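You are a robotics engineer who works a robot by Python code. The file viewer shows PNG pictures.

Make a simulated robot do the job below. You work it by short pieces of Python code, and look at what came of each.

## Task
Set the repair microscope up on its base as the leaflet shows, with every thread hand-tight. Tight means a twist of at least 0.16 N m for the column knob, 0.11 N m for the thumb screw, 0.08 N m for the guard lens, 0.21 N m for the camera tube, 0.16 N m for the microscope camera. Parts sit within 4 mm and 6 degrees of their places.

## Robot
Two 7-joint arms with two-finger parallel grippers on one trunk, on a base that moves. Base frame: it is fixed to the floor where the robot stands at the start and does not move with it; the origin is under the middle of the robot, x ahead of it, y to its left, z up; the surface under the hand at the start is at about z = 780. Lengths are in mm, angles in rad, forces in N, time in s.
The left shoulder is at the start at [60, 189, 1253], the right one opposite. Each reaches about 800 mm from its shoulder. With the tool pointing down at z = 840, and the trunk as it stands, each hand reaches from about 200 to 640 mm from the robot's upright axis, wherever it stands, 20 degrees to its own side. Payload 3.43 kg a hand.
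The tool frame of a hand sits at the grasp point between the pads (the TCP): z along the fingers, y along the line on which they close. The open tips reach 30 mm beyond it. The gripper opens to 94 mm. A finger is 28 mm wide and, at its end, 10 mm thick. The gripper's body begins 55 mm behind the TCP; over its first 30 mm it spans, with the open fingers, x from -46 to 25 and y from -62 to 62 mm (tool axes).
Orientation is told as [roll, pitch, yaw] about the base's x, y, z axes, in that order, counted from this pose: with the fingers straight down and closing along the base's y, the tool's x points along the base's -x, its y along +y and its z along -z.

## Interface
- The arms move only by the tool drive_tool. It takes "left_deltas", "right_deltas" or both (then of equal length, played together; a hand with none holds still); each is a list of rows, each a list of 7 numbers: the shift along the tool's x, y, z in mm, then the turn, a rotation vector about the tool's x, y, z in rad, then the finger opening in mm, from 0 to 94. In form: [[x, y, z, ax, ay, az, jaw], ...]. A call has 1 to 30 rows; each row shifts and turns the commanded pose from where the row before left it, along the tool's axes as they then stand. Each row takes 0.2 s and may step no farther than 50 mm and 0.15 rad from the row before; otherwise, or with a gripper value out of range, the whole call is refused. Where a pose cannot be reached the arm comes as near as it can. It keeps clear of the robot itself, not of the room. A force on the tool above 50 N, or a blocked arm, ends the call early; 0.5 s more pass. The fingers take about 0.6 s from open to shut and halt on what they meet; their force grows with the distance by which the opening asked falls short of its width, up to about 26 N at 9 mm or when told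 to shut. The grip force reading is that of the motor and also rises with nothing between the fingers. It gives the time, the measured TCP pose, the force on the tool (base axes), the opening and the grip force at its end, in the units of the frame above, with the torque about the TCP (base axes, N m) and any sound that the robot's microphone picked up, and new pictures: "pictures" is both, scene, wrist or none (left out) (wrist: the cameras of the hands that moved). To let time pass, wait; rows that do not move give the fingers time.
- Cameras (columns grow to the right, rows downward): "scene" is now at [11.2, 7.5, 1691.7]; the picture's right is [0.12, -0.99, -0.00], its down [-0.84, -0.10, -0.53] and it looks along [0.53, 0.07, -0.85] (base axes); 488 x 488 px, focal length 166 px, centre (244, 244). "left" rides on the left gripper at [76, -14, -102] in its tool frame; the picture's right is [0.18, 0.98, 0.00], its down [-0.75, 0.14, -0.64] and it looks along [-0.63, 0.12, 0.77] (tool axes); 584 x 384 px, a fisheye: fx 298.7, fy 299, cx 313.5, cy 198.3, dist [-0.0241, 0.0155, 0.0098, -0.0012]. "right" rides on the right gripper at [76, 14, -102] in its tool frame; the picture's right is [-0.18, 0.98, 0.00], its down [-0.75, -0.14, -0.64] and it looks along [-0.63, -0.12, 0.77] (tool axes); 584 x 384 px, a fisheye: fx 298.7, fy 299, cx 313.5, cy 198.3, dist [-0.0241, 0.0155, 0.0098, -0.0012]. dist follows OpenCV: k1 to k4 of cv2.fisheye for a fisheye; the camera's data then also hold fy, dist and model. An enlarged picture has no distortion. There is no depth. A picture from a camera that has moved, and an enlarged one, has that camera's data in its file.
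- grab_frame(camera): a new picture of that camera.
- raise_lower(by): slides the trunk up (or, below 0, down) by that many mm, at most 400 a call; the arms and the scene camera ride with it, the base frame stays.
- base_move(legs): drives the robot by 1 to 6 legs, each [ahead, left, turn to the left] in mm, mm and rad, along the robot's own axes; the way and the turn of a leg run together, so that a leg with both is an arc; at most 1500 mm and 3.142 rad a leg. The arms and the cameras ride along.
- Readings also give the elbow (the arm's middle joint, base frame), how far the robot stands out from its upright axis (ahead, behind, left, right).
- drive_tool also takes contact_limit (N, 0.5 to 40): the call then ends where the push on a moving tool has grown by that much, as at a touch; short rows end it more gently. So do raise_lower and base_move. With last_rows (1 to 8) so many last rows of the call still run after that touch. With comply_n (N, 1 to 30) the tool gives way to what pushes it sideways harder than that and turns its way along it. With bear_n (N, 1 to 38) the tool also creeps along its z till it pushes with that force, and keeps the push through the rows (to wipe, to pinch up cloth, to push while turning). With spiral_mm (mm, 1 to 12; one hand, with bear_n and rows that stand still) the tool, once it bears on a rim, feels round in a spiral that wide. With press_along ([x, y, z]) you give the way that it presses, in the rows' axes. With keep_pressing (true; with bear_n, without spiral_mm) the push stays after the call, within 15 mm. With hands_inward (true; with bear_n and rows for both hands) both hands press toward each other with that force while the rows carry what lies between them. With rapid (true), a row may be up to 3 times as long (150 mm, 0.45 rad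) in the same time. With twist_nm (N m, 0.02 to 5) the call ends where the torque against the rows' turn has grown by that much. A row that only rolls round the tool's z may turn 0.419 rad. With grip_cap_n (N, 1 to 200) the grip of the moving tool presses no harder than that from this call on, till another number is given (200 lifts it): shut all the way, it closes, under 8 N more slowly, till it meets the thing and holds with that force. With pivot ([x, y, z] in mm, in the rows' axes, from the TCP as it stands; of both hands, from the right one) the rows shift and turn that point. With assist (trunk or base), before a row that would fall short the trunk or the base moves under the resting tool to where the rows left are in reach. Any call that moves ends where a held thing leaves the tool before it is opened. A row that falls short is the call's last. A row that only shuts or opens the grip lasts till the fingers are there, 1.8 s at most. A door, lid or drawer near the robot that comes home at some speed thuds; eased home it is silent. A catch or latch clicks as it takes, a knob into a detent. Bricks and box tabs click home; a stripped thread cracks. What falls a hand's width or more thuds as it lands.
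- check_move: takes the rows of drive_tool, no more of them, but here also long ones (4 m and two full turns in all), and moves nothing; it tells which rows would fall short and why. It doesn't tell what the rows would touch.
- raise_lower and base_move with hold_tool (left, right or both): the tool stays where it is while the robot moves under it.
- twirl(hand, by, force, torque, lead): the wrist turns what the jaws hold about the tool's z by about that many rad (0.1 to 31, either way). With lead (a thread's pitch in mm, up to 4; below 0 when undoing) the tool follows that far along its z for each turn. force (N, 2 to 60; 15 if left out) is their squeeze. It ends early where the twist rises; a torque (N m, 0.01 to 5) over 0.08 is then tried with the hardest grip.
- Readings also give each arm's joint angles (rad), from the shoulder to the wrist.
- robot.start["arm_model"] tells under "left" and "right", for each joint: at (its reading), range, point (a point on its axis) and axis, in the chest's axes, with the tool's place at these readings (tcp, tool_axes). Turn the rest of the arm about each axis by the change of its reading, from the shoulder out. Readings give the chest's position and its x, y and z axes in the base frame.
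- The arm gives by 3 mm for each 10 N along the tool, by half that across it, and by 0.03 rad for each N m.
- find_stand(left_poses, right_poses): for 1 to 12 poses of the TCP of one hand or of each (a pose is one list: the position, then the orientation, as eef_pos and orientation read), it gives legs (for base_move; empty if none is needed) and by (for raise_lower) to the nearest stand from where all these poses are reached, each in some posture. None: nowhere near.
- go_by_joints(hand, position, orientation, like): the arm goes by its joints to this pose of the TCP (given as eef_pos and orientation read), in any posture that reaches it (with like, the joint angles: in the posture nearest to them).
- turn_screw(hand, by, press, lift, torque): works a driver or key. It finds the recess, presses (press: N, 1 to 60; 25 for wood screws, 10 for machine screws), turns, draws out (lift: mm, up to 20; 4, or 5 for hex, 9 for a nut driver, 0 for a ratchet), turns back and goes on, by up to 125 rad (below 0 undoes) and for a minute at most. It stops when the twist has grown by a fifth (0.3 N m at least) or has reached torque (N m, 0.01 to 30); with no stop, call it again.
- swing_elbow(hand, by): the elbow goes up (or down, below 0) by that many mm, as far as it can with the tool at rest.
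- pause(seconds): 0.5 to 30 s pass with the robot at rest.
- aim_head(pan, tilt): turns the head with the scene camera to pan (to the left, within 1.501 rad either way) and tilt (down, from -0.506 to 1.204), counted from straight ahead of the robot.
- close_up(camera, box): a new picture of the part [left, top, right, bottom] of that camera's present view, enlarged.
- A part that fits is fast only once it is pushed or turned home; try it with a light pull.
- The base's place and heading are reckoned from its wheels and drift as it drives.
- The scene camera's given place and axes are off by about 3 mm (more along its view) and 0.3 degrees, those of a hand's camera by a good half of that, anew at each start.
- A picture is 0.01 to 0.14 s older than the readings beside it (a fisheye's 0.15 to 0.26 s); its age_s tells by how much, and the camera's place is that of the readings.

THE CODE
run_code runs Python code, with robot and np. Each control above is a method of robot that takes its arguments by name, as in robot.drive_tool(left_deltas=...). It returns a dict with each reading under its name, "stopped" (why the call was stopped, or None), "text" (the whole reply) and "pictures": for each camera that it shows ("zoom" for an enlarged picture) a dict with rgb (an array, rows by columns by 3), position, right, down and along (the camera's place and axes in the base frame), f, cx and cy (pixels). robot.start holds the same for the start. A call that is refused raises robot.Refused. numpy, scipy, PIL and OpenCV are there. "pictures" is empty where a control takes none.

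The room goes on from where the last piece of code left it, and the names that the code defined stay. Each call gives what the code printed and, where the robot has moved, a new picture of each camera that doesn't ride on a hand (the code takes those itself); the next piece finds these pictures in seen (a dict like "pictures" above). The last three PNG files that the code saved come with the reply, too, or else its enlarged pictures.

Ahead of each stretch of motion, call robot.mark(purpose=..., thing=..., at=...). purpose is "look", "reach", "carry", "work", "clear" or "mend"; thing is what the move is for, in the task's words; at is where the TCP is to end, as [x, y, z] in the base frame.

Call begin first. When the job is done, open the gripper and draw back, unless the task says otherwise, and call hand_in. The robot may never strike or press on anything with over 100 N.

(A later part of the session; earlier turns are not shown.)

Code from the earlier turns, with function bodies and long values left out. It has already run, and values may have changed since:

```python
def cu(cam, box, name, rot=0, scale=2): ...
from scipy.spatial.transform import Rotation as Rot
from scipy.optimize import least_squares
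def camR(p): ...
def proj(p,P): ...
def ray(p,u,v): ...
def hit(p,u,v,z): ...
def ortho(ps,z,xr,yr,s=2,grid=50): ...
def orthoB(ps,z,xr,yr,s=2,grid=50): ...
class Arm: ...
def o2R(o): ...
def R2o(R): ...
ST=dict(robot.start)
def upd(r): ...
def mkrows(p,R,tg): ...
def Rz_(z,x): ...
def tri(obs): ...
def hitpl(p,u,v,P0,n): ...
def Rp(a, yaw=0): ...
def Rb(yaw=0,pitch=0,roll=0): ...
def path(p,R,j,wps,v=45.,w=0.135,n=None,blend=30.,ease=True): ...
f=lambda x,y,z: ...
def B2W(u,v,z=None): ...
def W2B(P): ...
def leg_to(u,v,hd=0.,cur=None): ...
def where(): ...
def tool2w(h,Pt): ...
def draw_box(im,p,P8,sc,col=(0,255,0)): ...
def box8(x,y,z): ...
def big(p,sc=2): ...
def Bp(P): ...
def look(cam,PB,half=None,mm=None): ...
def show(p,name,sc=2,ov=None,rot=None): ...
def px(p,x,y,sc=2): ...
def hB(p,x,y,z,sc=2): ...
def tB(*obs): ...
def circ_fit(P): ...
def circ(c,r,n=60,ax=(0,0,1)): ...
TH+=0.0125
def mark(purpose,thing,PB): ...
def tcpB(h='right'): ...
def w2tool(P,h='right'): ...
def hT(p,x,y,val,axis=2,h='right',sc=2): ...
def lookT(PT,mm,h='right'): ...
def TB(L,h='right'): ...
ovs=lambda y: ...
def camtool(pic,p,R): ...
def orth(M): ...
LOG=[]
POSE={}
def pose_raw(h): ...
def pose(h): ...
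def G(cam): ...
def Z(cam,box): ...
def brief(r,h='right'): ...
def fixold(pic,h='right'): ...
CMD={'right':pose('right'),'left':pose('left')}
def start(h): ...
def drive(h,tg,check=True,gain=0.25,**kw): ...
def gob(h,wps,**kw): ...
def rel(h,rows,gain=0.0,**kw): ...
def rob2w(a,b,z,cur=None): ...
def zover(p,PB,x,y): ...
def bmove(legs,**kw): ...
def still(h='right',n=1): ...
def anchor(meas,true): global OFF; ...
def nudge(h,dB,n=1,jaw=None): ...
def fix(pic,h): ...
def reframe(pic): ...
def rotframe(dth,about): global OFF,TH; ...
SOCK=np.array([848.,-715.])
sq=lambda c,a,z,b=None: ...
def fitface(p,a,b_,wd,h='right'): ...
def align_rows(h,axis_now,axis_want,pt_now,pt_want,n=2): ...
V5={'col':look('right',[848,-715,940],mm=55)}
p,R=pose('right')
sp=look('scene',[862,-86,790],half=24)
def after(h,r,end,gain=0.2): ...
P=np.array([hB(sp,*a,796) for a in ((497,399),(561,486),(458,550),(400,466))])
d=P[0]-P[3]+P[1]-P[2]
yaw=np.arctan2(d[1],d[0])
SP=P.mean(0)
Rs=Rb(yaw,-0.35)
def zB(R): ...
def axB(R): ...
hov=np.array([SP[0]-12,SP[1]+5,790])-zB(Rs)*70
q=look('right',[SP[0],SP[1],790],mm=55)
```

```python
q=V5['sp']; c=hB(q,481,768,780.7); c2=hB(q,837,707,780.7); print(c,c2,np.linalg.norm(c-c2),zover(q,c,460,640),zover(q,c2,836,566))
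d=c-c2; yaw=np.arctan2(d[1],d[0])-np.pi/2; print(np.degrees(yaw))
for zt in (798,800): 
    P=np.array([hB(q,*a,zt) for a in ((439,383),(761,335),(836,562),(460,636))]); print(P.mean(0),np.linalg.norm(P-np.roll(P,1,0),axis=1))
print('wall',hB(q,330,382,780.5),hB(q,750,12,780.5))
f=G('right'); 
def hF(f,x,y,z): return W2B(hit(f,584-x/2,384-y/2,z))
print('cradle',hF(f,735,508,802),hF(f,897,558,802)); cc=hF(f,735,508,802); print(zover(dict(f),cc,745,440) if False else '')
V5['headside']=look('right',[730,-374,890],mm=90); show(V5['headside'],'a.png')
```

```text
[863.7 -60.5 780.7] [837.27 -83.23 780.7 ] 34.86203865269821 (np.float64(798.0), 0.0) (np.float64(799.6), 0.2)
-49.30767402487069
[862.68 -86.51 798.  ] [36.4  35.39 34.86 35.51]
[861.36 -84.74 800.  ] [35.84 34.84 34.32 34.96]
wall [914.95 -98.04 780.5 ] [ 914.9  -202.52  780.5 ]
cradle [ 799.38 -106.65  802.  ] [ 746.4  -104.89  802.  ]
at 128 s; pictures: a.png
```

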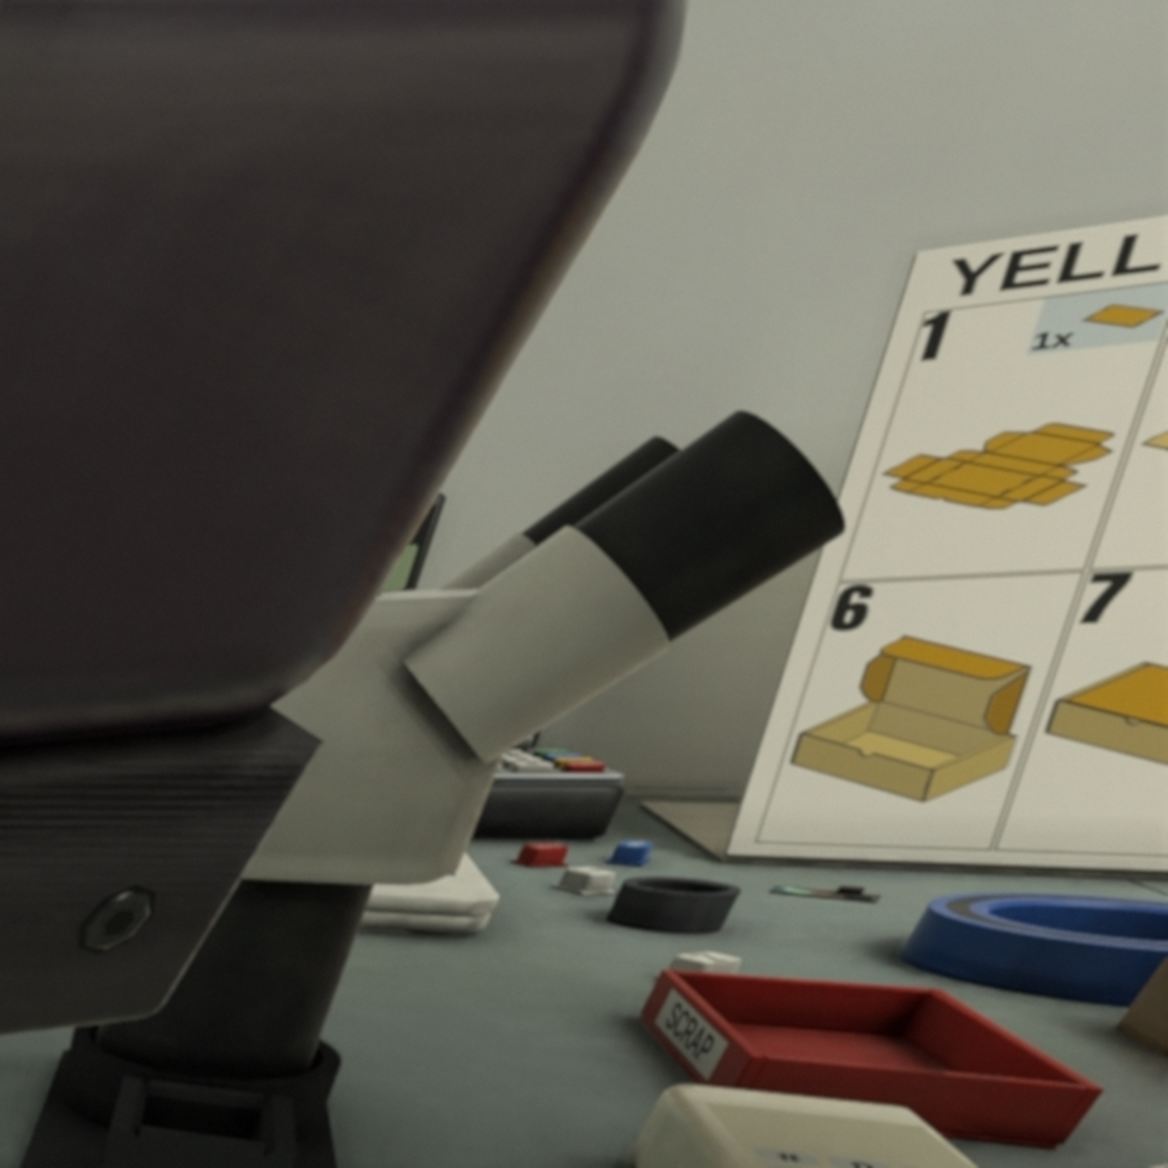

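```python
SP=np.array([861.9,-85.1]); Rs=Rb(np.radians(-49.3),-0.35); g=np.r_[SP,792.5]-30*zB(Rs)
r=gob('right',[(g-zB(Rs)*15+[0,0,4],Rs,50),(g,Rs,46)],n=5)
r=rel('right',[[0,0,0,0,0,0,0]]); assert 31<r['right_width']<39
mark('carry','spacer',[838,-715,968])
r=gob('right',[(g+[-5,0,60],Rs,0)],n=4)
def inhand(PB): return w2tool(np.array([Bp(a) for a in np.atleast_2d(PB)]))
Rz_s=Rot.from_euler('y',0.35)
def spacer_pts(c,zs=(7.5,-12)):
    return [[np.array(c)+Rot.from_euler('y',-0.35).apply([a*17.5,b*17.5,-z]) for a,b in ((1,1),(1,-1),(-1,-1),(-1,1),(1,1))] for z in zs]
q=lookT([0,0,30],40); show(q,'a.png',ov=[TB(a) for a in spacer_pts([0,0,30])]); V5['sph']=q
```

```text
t=128.9 right B=[856.57 -75.51 822.3 ] eul=[  0.17 -19.82 -49.41] F=[ 1.04 -0.05  0.8 ] T=[ 0.02 -0.02 -0.01] w=46.7 g=0.0 q=[-0.84  1.72  0.02  1.08  2.36 -0.5  -0.72] chest=1344.0 stopped=None
t=129.5 right B=[856.37 -75.76 822.4 ] eul=[  0.06 -19.88 -49.35] F=[0.77 0.37 0.4 ] T=[-0.03 -0.01  0.  ] w=35.1 g=25.7 q=[-0.84  1.72  0.02  1.08  2.37 -0.5  -0.72] chest=1344.0 stopped=None
    left_mean force : [-0.19, 0.04, -0.28]
    right_mean force : [-0.23, 0.1, 0.28]
t=130.8 right B=[849.4  -78.06 881.8 ] eul=[  0.06 -19.88 -49.24] F=[-0.59  0.42 -0.5 ] T=[-0.03 -0.01 -0.02] w=35.1 g=26.1 q=[-0.85  1.47  0.08  1.31  2.29 -0.46 -0.63] chest=1344.0 stopped=None
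at 131 s; pictures: scene, a.png
```

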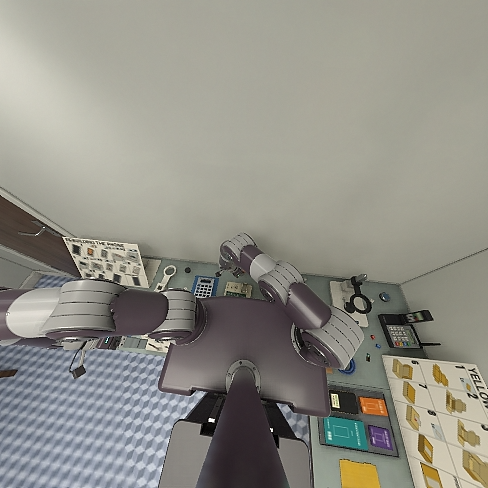

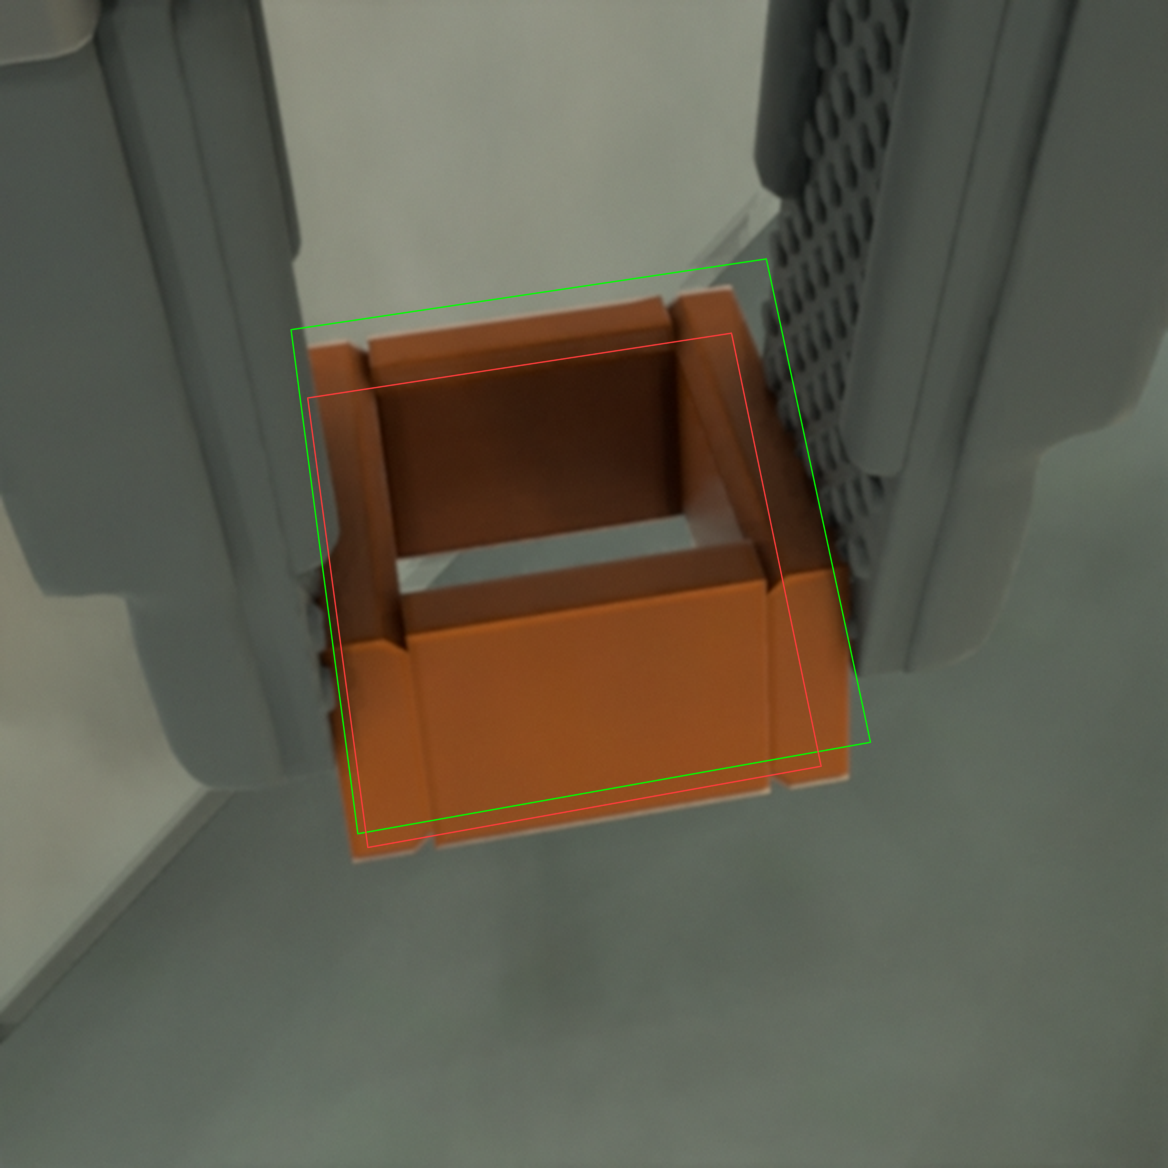

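```python
def projB(p,PB):
    PB=np.atleast_2d(PB); W=B2W(PB[:,0],PB[:,1]); return proj(p,np.c_[W[0],W[1],PB[:,2]])
def fitpose(obs,c0,R0_,prior=(0.02,0.02,0.02,1,1,1),par0=None):
    "obs: list of (pic,x,y,model point or f(par)); returns centre, R (bench), par"
    npar=0 if par0 is None else len(par0)
    def res(s):
        R=Rot.from_rotvec(s[3:6]).as_matrix()@R0_; out=[]
        for p,x,y,m in obs:
            m=m(s[6:]) if callable(m) else m; q_=px(p,x,y)
            out+=list(projB(p,np.array(c0)+s[:3]+R@np.array(m,float))[0]-[q_[1],q_[2]])
        return np.r_[out,s[:6]*prior]
    s=least_squares(res,np.r_[np.zeros(6),par0 if npar else []]); x=s.x
    R=Rot.from_rotvec(x[3:6]).as_matrix()@R0_
    print('fit c',np.array(c0)+x[:3],'eul',Rot.from_matrix(R).as_euler('xyz',degrees=True),'par',x[6:],'rms px',round(float(np.sqrt(np.mean(s.fun[:-6]**2))*2),1))
    return np.array(c0)+x[:3],R,x[6:]
def to_hand(c,R,h='right'):
    p,Rt=pose(h); return Rt.T@(Bp(c)-p), axB(Rt).T@R
def tool_for(H,c,R):
    "tool pose (bench position, world R) that puts a held thing H=(c_tool,R_tool) at c,R (bench)"
    Rt=R@H[1].T; return np.array(c)-Rt@H[0], Rot.from_euler('z',TH).as_matrix()@Rt
def Rz3(a): return Rot.from_euler('z',a).as_matrix()
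a=17.5
c,R,par=fitpose([(q,731,287,lambda s:[a,-a,s[0]]),(q,847,568,lambda s:[-a,-a,s[0]]),(q,322,652,lambda s:[-a,a,s[0]]),(q,353,860,[-a,a,0]),(q,850,777,[-a,-a,0])],[857,-86,840],Rz3(np.radians(-49.3)),par0=[19.5],prior=(0.02,0.02,0.02,30,30,30))
HS=to_hand(c,R); print(HS[0],Rot.from_matrix(HS[1]).as_euler('xyz',degrees=True))
tp,tR=tool_for(HS,[848,-715,1008],np.eye(3)); print(tp,np.degrees(R2o(axB(tR))))
p,R_=CMD['right']
tg=path(p,R_,0,[(Bp([825,-130,1010]),Rb(-0.7,-0.33),0),(Bp([815,-400,1070]),Rb(-0.3,-0.33),0),(Bp(tp+[-5,30,22]),tR,0),(Bp(tp),tR,0)],blend=50)
print(len(tg),robot.check_move(right_deltas=mkrows(p,R_,tg))['text'])
```

```text
fit c [858.34 -86.64 841.88] eul [  0.09   0.12 -49.99] par [19.17] rms px 1.3
[ 1.59  0.44 41.92] [ 179.8   -20.02 -179.25]
[ 835.14 -715.56 1047.93] [ -0.06 -20.02   0.73]
18 every row is in reach
at 131 s; pictures: scene
```

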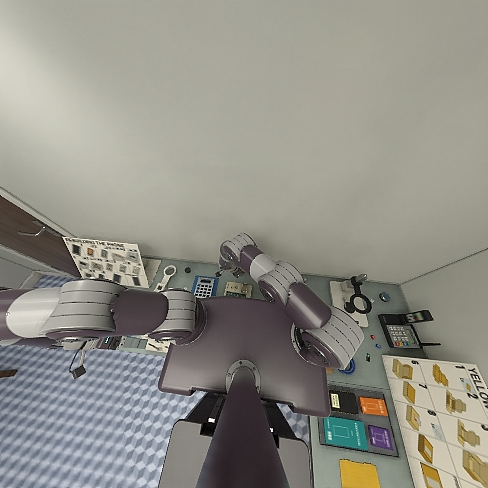

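```python
r=drive('right',tg); brief(r)
def held(H,h='right'):
    p,Rt=pose(h); return W2B(p+Rt@H[0]), axB(Rt)@H[1]
def ovH(H,pts,h='right'):
    c,R=held(H,h); return c+np.array(pts,float)@R.T
q=look('right',[845,-715,1003],mm=40); show(q,'a.png',ov=[sq(SOCK,12.25,986.7),circ([848,-715,1001],3),ovH(HS,sq([0,0],17.5,0))]); print(held(HS)[0],Rot.from_matrix(held(HS)[1]).as_euler('xyz',degrees=True))
```

```text
t=134.9 right B=[ 835.66 -716.51 1047.2 ] eul=[  0.06 -19.94   0.61] F=[-0.33 -0.94 -0.7 ] T=[-0.01 -0.01 -0.03] w=35.1 g=25.8 q=[ 0.99  1.13 -0.13  1.68 -2.3  -0.4   1.36] chest=1341.7 stopped=None
[ 848.1  -715.46 1007.66] [ 0.11  0.1  -0.11]
at 135 s; pictures: scene, a.png
```

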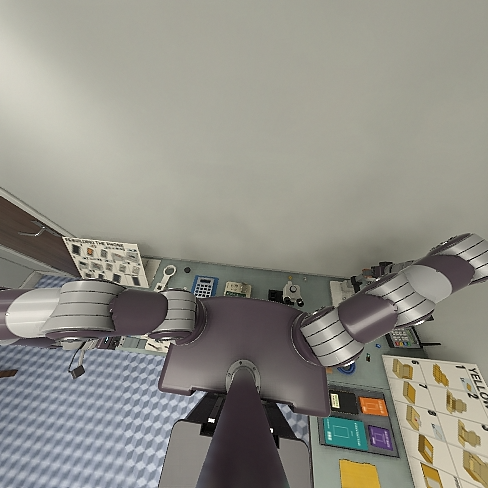

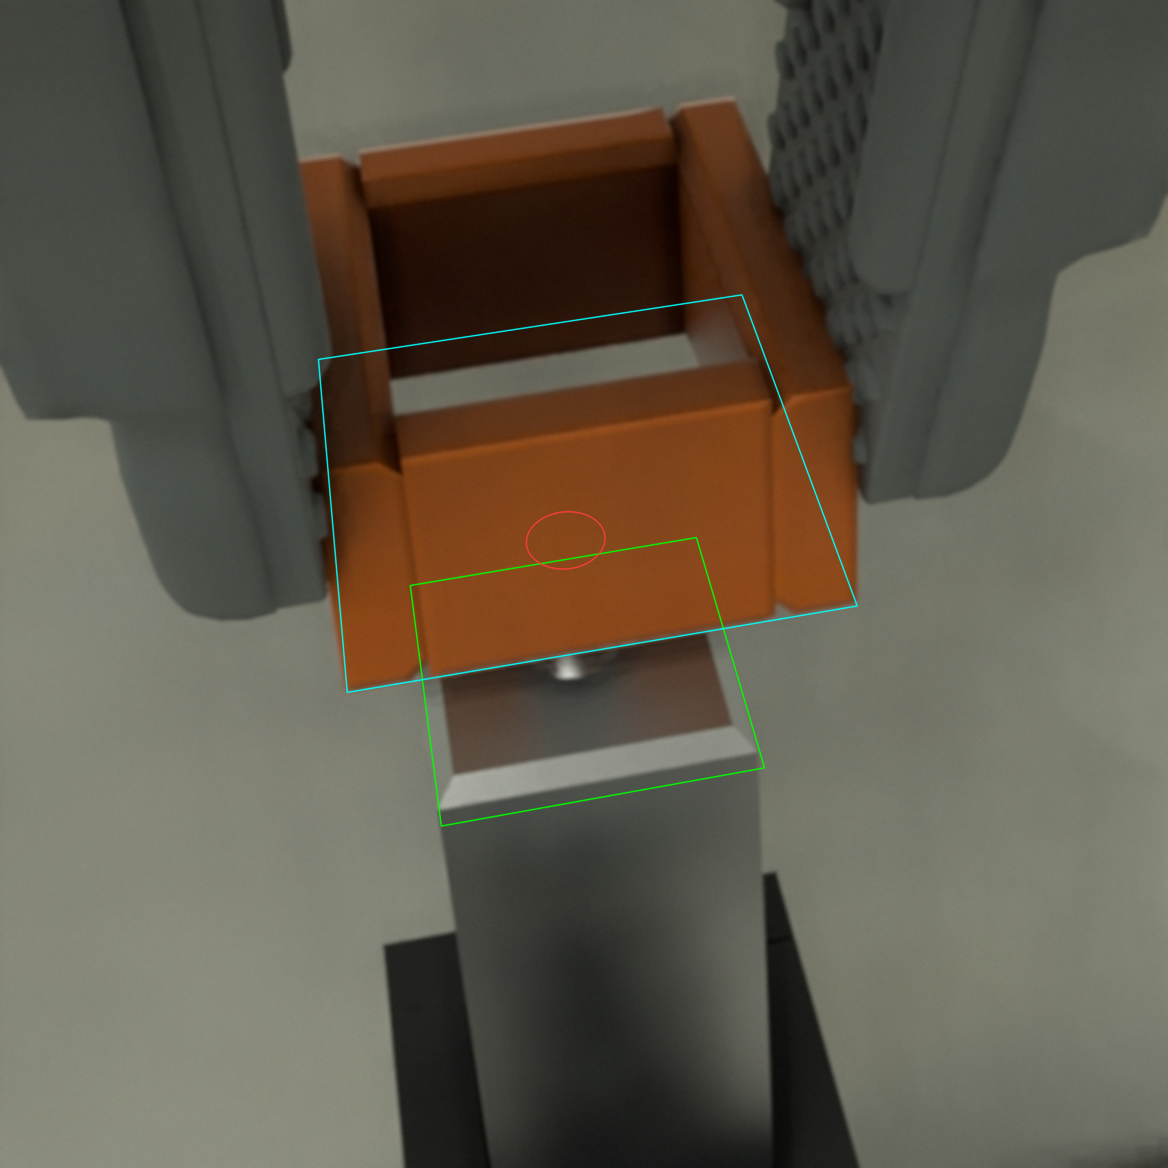

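```python
r=rel('right',nudge('right',[0,0.7,-6])+nudge('right',[0,0,-8],2)+nudge('right',[0,0,-10],4)+nudge('right',[0,0,-60],14),contact_limit=7); print(held(HS)[0])
q=look('right',[840,-715,950],mm=50); show(q,'a.png',ov=[sq(SOCK,12,988.2),sq(SOCK,20,929.5),ovH(HS,sq([0,0],17.5,0))])
```

```text
t=136.4 right B=[ 835.59 -715.52 1032.2 ] eul=[  0.06 -19.94   0.61] F=[-0.35 -0.09  0.8 ] T=[-0.02  0.02  0.  ] w=35.1 g=25.4 q=[ 0.99  1.16 -0.12  1.67 -2.25 -0.38  1.31] chest=1341.7 stopped=stopped in row 5 (right hand): the force on the tool changed by as much as was asked; the commanded pose now lies on the row's line, as far along as the tool got
[ 848.65 -714.46  992.65]
at 136 s; pictures: scene, a.png
```

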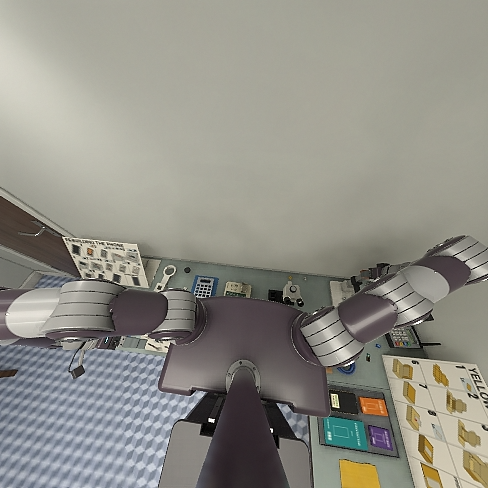

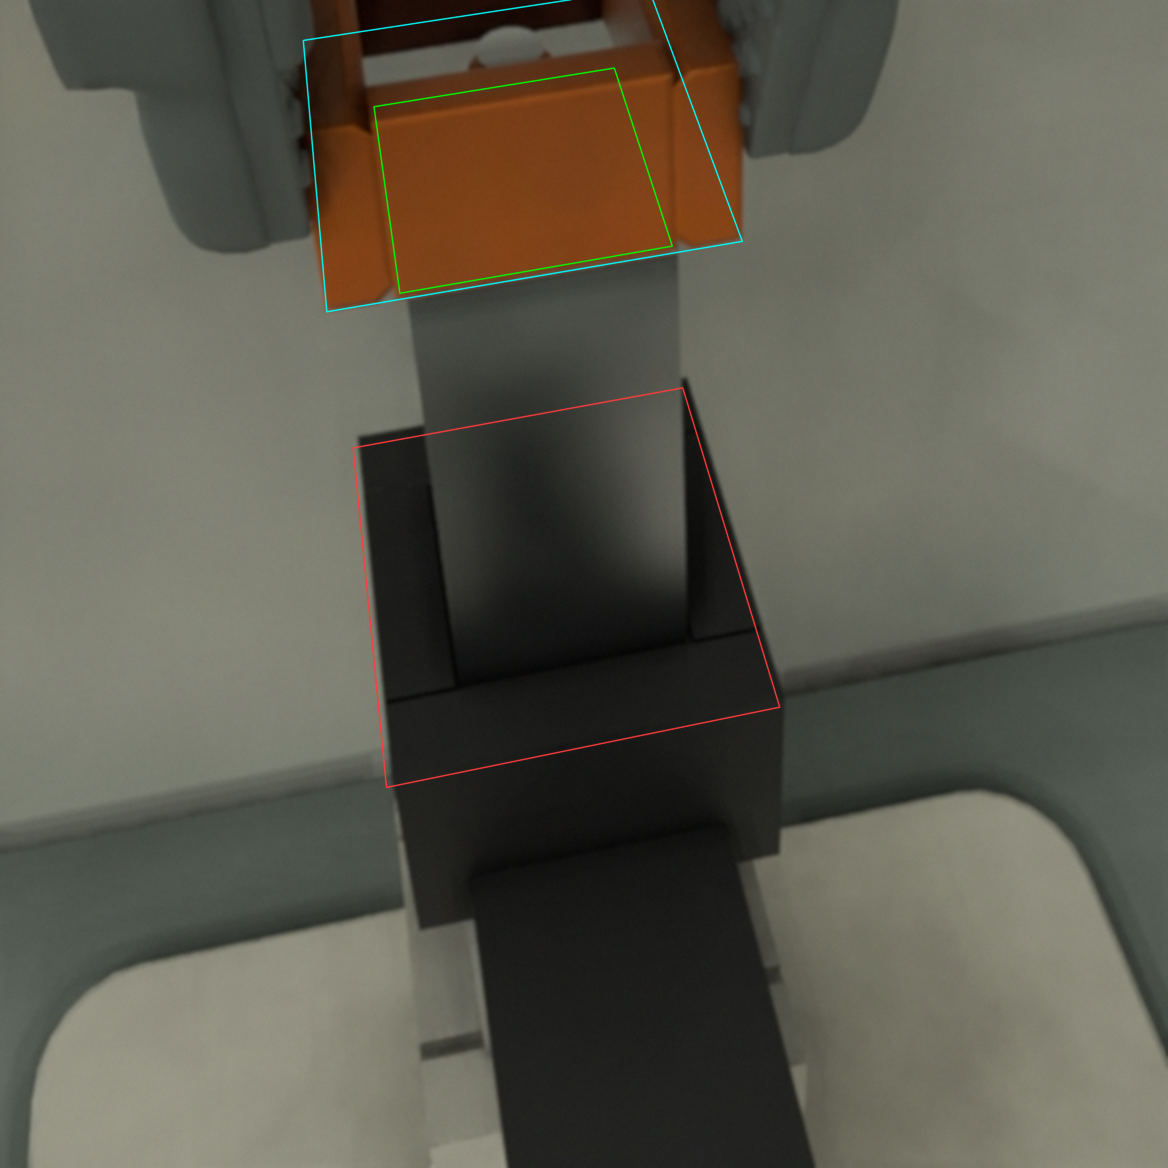

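```python
q2=look('right',[845,-715,1000],mm=28); show(q2,'a.png',ov=[sq(SOCK,12,988.2),circ([848,-715,1002.5],3),ovH(HS,sq([0,0],17.5,0)),ovH(HS,sq([0,0],12.2,1.5))])
print(r['text'])
c_,R_,par=fitpose([(q,358,437,[20,20,0]),(q,685,378,[20,-20,0]),(q,785,703,[-20,-20,0]),(q,420,930,lambda s:[-20,20,-s[0]]),(q,779,853,lambda s:[-20,-20,-s[0]])],[848,-715,929.5],np.eye(3),par0=[28.5],prior=(0.02,0.02,0.02,300,300,300))
```

```text
t: 136.4
left_eef_pos: [327.0, 371.0, 1083.2]
left_orientation: [-0.72, 0.001, 0.337]
left_contact_force: [0.2, -0.4, -0.4]
left_ft_torque: [0.01, 0.0, 0.01]
left_width: 94.2
left_gripper_force: 0.0
left_joint angles: [1.791, 0.75, 0.4, 1.754, -0.175, 0.955, -1.632]
left_elbow: [334.8, 413.2, 1492.3]
right_eef_pos: [1016.1, -414.7, 1032.2]
right_orientation: [0.001, -0.348, 0.351]
right_contact_force: [-0.3, -0.2, 0.8]
right_ft_torque: [-0.03, 0.01, 0.0]
right_width: 35.1
right_gripper_force: 25.4
right_joint angles: [0.988, 1.157, -0.115, 1.665, -2.246, -0.379, 1.307]
right_elbow: [834.1, -350.9, 1457.0]
right joints allow a turn about the tool's z of: [1.571, -4.363]
trunk travel left (down, up): [-915.0, 75.0]
robot x, y, heading: [478.7, -4.9, 0.333]
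stands out: [399.0, 249.0, 597.0, 609.0]
chest position: [479.6, -9.6, 1341.7]
chest axes: [[0.9443, 0.3291, 0.0], [-0.3291, 0.9443, 0.0], [0.0, 0.0, 1.0]]
head pan, tilt: [0.122, 1.007]
stopped in row 5 (right hand): the force on the tool changed by as much as was asked; the commanded pose now lies on the row's line, as far along as the tool got
fit c [ 848.17 -715.57  930.56] eul [ 0.04 -0.17 -0.08] par [28.99] rms px 1.9
at 136 s; pictures: a.png
```

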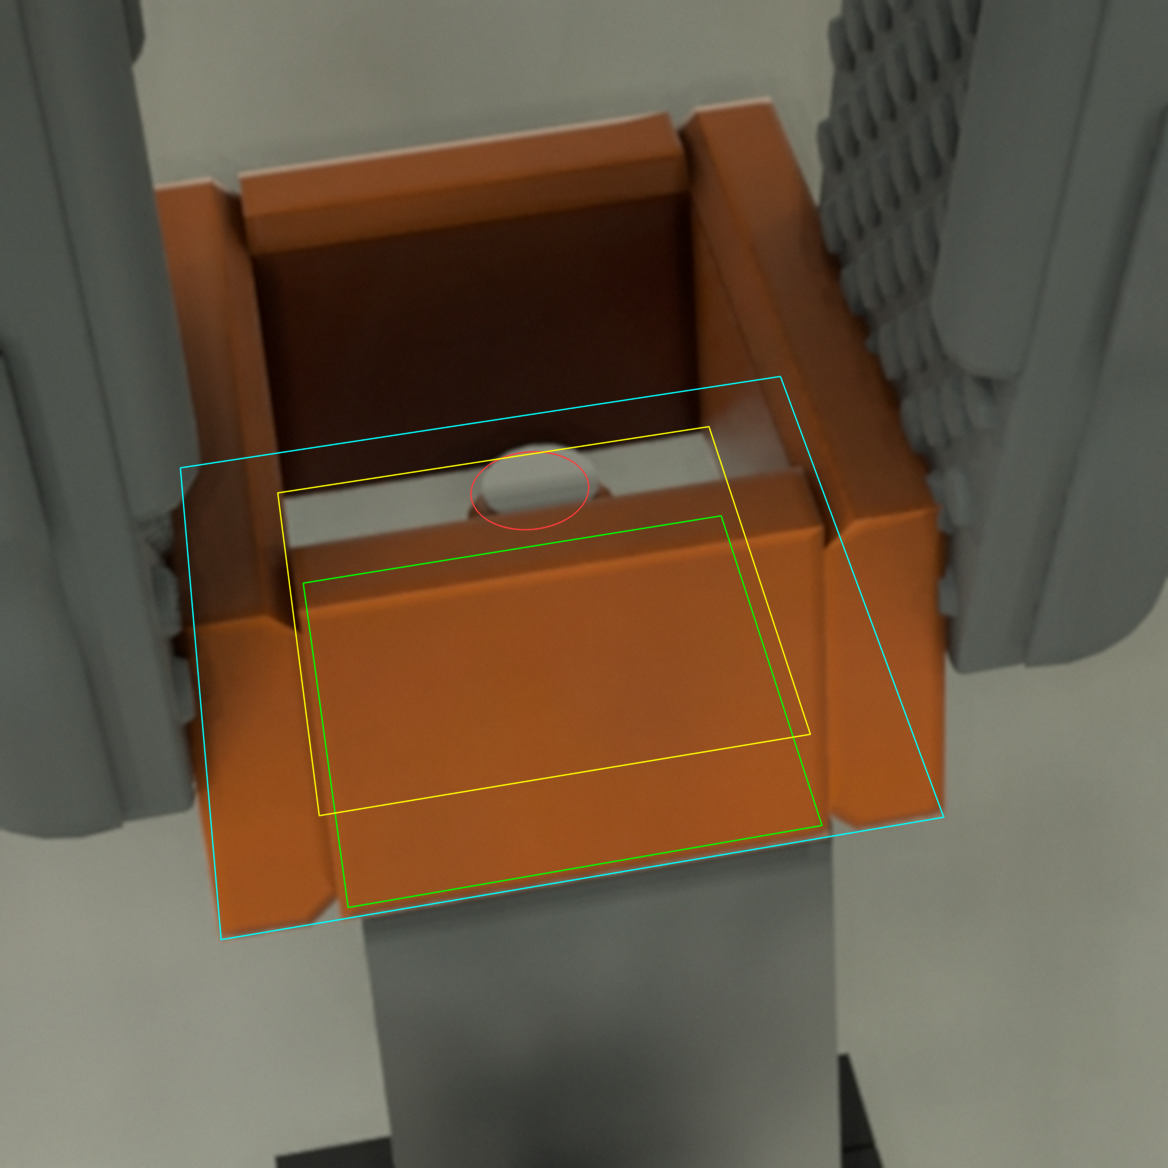

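```python
mark('carry','spacer',[835,-716,971])
r=rel('right',nudge('right',[-1,-0.5,1.2])+nudge('right',[-1.2,-0.5,0])+nudge('right',[0,0,-8],4)+nudge('right',[0,0,-62],14),contact_limit=7); print(held(HS)[0])
q=look('right',[840,-715,950],mm=50); show(q,'a.png',ov=[sq(SOCK,12,988.2),sq(SOCK,20,930.5)])
```

```text
t=138.4 right B=[ 834.05 -716.57 1030.1 ] eul=[  0.17 -19.88   0.49] F=[-0.79  0.17  0.4 ] T=[ 0.01 -0.   -0.01] w=35.1 g=26.6 q=[ 0.99  1.16 -0.11  1.66 -2.24 -0.38  1.3 ] chest=1341.6 stopped=stopped in row 8 (right hand): the force on the tool changed by as much as was asked; the commanded pose now lies on the row's line, as far along as the tool got
[ 845.76 -716.04  990.43]
at 138 s; pictures: scene, a.png
```

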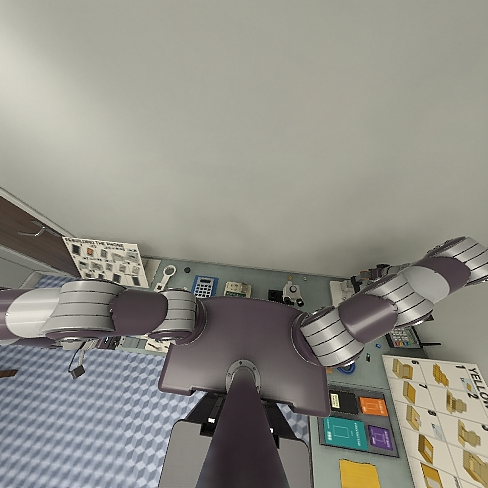

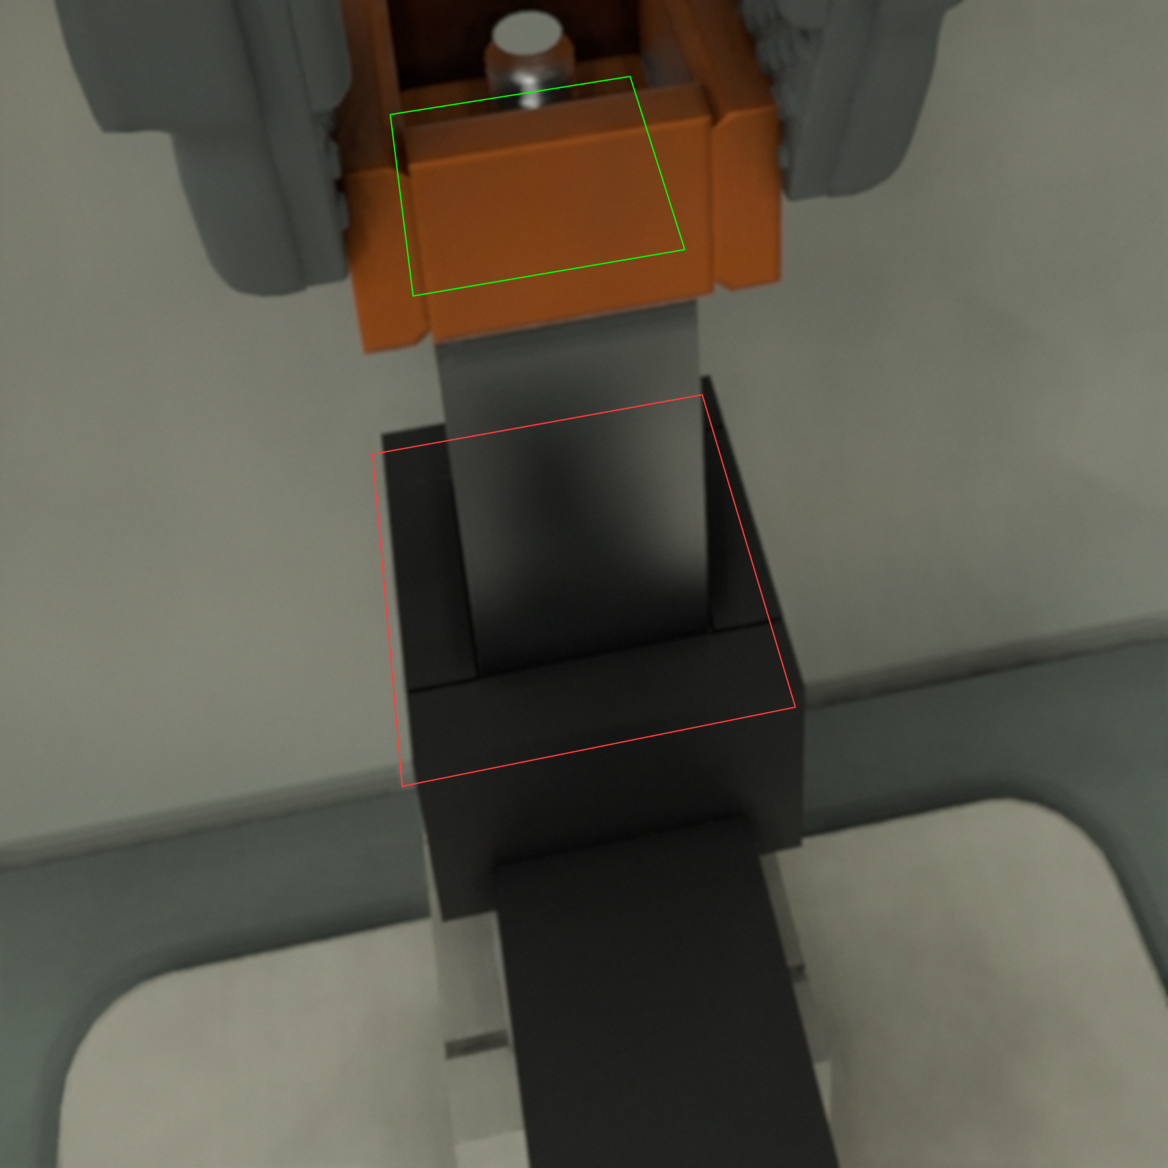

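```python
q3=look('right',[845,-715,1000],mm=28); 
def showc(p,name,gain=1.0,gamma=0.55,**kw):
    p=dict(p); p['rgb']=(255*np.clip(gain*p['rgb']/255.,0,1)**gamma).astype(np.uint8); show(p,name,**kw)
showc(q3,'a.png',ov=[ovH(HS,sq([0,0],17.5,0))])
c_,R_,par=fitpose([(q,381,435,[20,20,0]),(q,710,376,[20,-20,0]),(q,805,688,[-20,-20,0]),(q,442,920,lambda s:[-20,20,-s[0]]),(q,802,845,lambda s:[-20,-20,-s[0]])],[848,-715,929.5],np.eye(3),par0=[28.5],prior=(0.02,0.02,0.02,300,300,300))
for L in LOG[-4:]: print(L[1],W2B(L[2]),W2B(L[4]))
```

```text
fit c [ 848.93 -716.27  932.23] eul [ 0.02 -0.08 -0.05] par [29.1] rms px 0.8
130.8 [849.4  -78.06 881.8 ] [849.03 -76.41 883.77]
134.9 [ 835.66 -716.51 1047.2 ] [ 835.22 -716.49 1047.51]
136.4 [ 835.59 -715.52 1032.2 ] [ 836.1  -714.65 1033.  ]
138.4 [ 834.05 -716.57 1030.1 ] [ 832.05 -716.84 1030.7 ]
at 138 s; pictures: a.png
```

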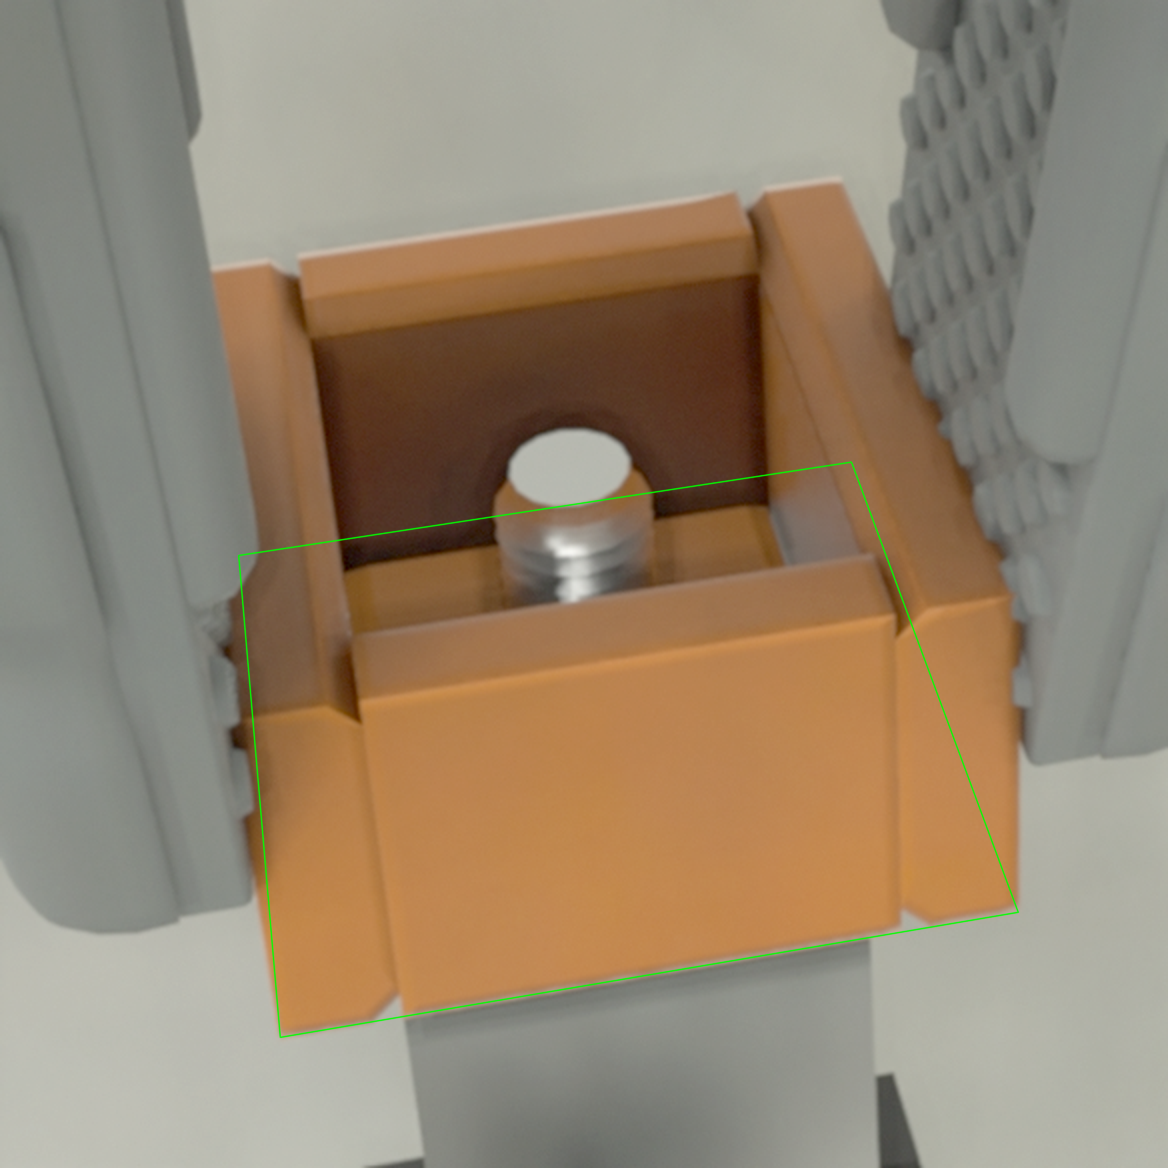

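```python
r=rel('right',nudge('right',[0,0,-12],8),comply_n=1.5,contact_limit=15); print(held(HS)[0])
q3=look('right',[845,-715,990],mm=35); showc(q3,'a.png',ov=[ovH(HS,sq([0,0],17.5,0))])
```

```text
t=140.3 right B=[ 832.9  -717.12 1017.6 ] eul=[  0.11 -19.77   0.49] F=[-1.38  0.6   0.2 ] T=[ 0.02  0.08 -0.04] w=35.1 g=26.2 q=[ 0.99  1.19 -0.1   1.64 -2.21 -0.37  1.27] chest=1341.7 stopped=None
[ 845.01 -716.49  978.07]
at 140 s; pictures: scene, a.png
```

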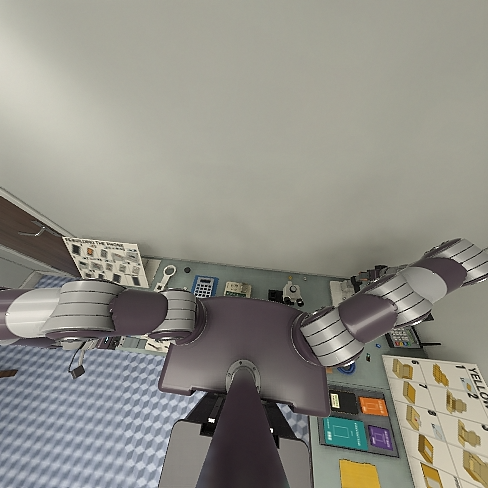

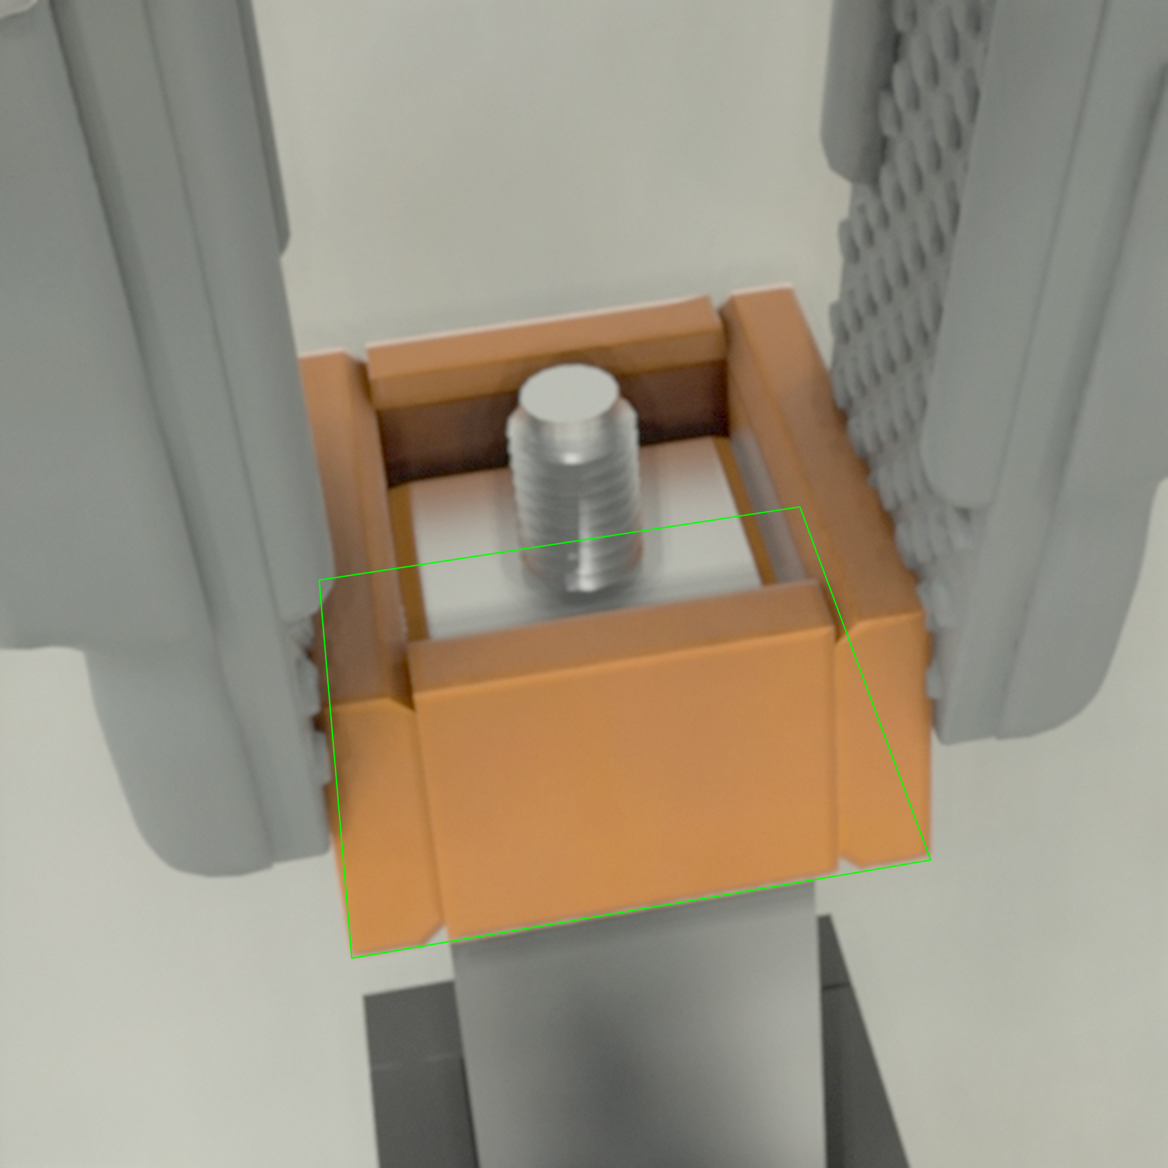

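```python
r=rel('right',nudge('right',[0,0,-40],9)+nudge('right',[0,0,-14],6),comply_n=1.5,contact_limit=10); print(held(HS)[0])
q3=look('right',[840,-715,940],mm=45); showc(q3,'a.png',ov=[sq(SOCK,20,930.5)])
```

```text
t=143.5 right B=[ 832.52 -715.5   973.4 ] eul=[  0.23 -20.11   0.44] F=[-3.24  2.53  2.9 ] T=[ 0.02 -0.02 -0.03] w=35.1 g=25.9 q=[ 0.99  1.3  -0.07  1.54 -2.12 -0.35  1.16] chest=1342.2 stopped=stopped in row 14 (right hand): the force on the tool changed by as much as was asked; the commanded pose now lies on the row's line, as far along as the tool got
[ 844.55 -715.07  933.73]
at 144 s; pictures: scene, a.png
```

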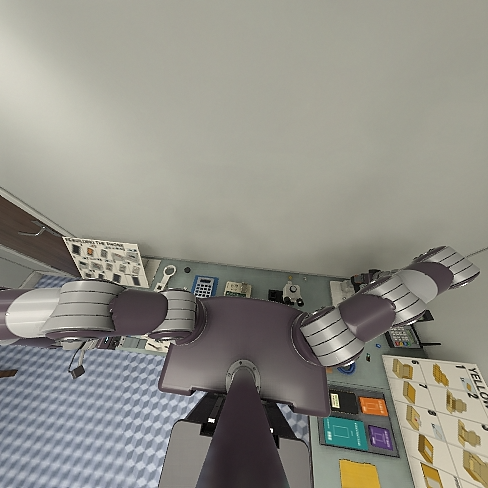

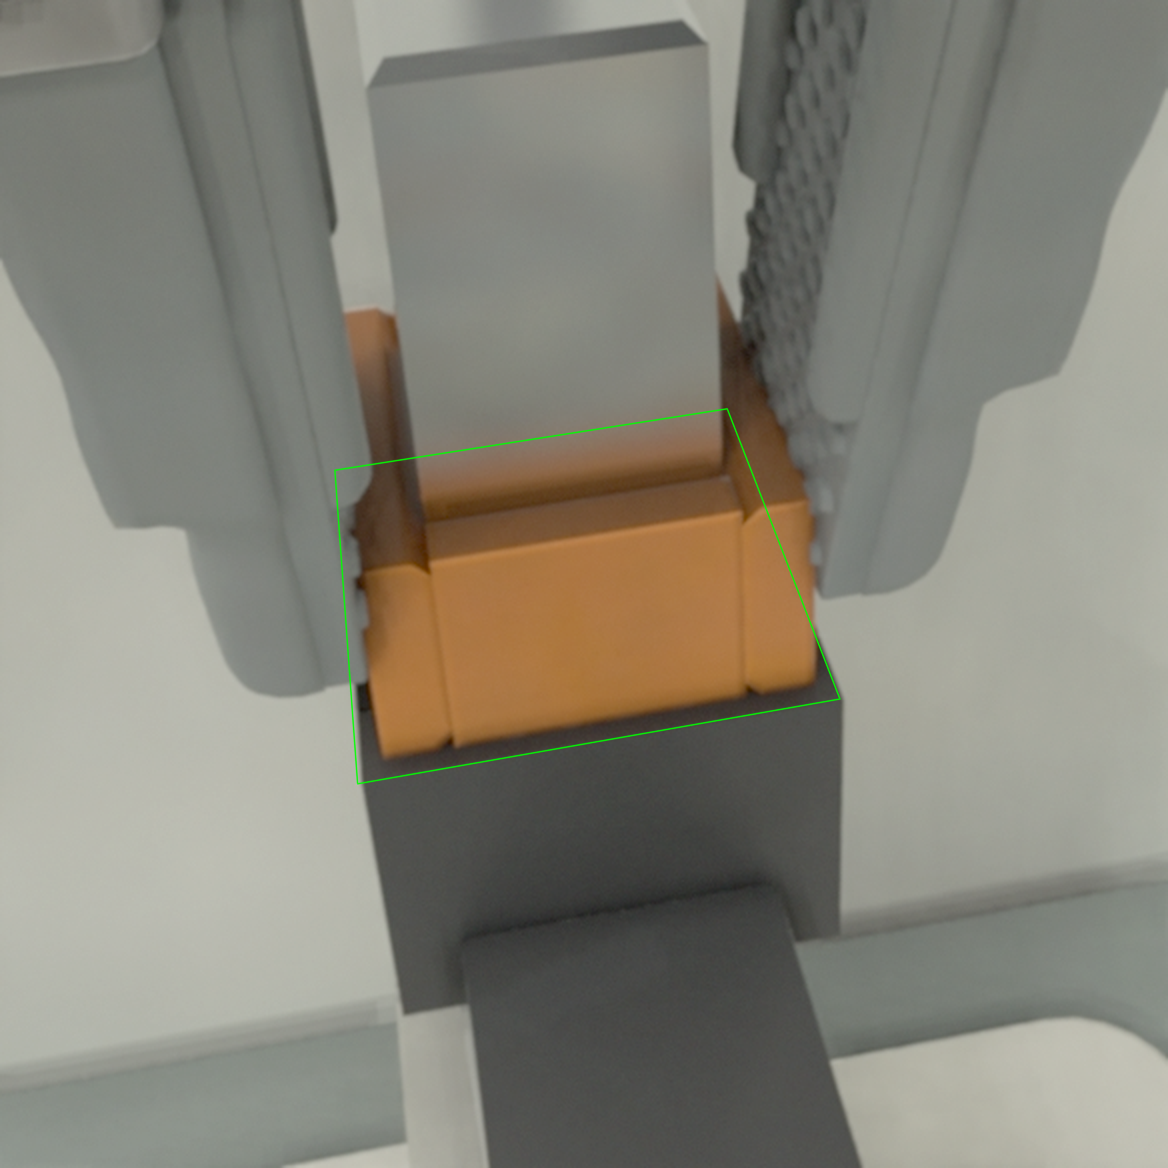

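```python
mark('clear','spacer',[780,-715,1040])
r=rel('right',[[0,0,0,0,0,0,48]])
p,R_=CMD['right']; RL=np.array([464.,-648.])
mark('reach','ring light',[RL[0],RL[1]-39,820])
tg=path(p,R_,48,[(p-R_[:,2]*70,R_,48),(Bp([680,-705,1040]),Rb(0,-0.25),42),(Bp([500,-690,960]),Rb(),36),(Bp([RL[0],RL[1]-39,865]),Rb(),36)],blend=50)
print(len(tg),robot.check_move(right_deltas=mkrows(p,R_,tg))['text'])
r=drive('right',tg); brief(r)
q=look('right',[RL[0],RL[1],795],mm=75); show(q,'a.png',ov=[circ([RL[0],RL[1],800],46)]); V5['rl']=q; show(G('right'),'b.png',rot=True)
```

```text
t=145.1 right B=[ 832.49 -715.59  972.9 ] eul=[  0.06 -20.     0.55] F=[ 1.   -0.46 -0.1 ] T=[-0.04 -0.01  0.01] w=48.1 g=0.1 q=[ 1.    1.29 -0.07  1.54 -2.11 -0.35  1.15] chest=1342.9 stopped=None
    left_mean force : [0.2, -0.13, -0.14]
    right_mean force : [-0.12, 0.43, 0.35]
13 every row is in reach
t=148.8 right B=[ 464.97 -688.43  864.2 ] eul=[-0.34 -0.11  0.21] F=[-0.1  -0.28 -0.4 ] T=[-0.01  0.   -0.01] w=36.9 g=0.0 q=[ 1.73  1.32  0.29  1.52 -2.47 -0.01  0.73] chest=1342.1 stopped=None
at 149 s; pictures: scene, a.png, b.png
```

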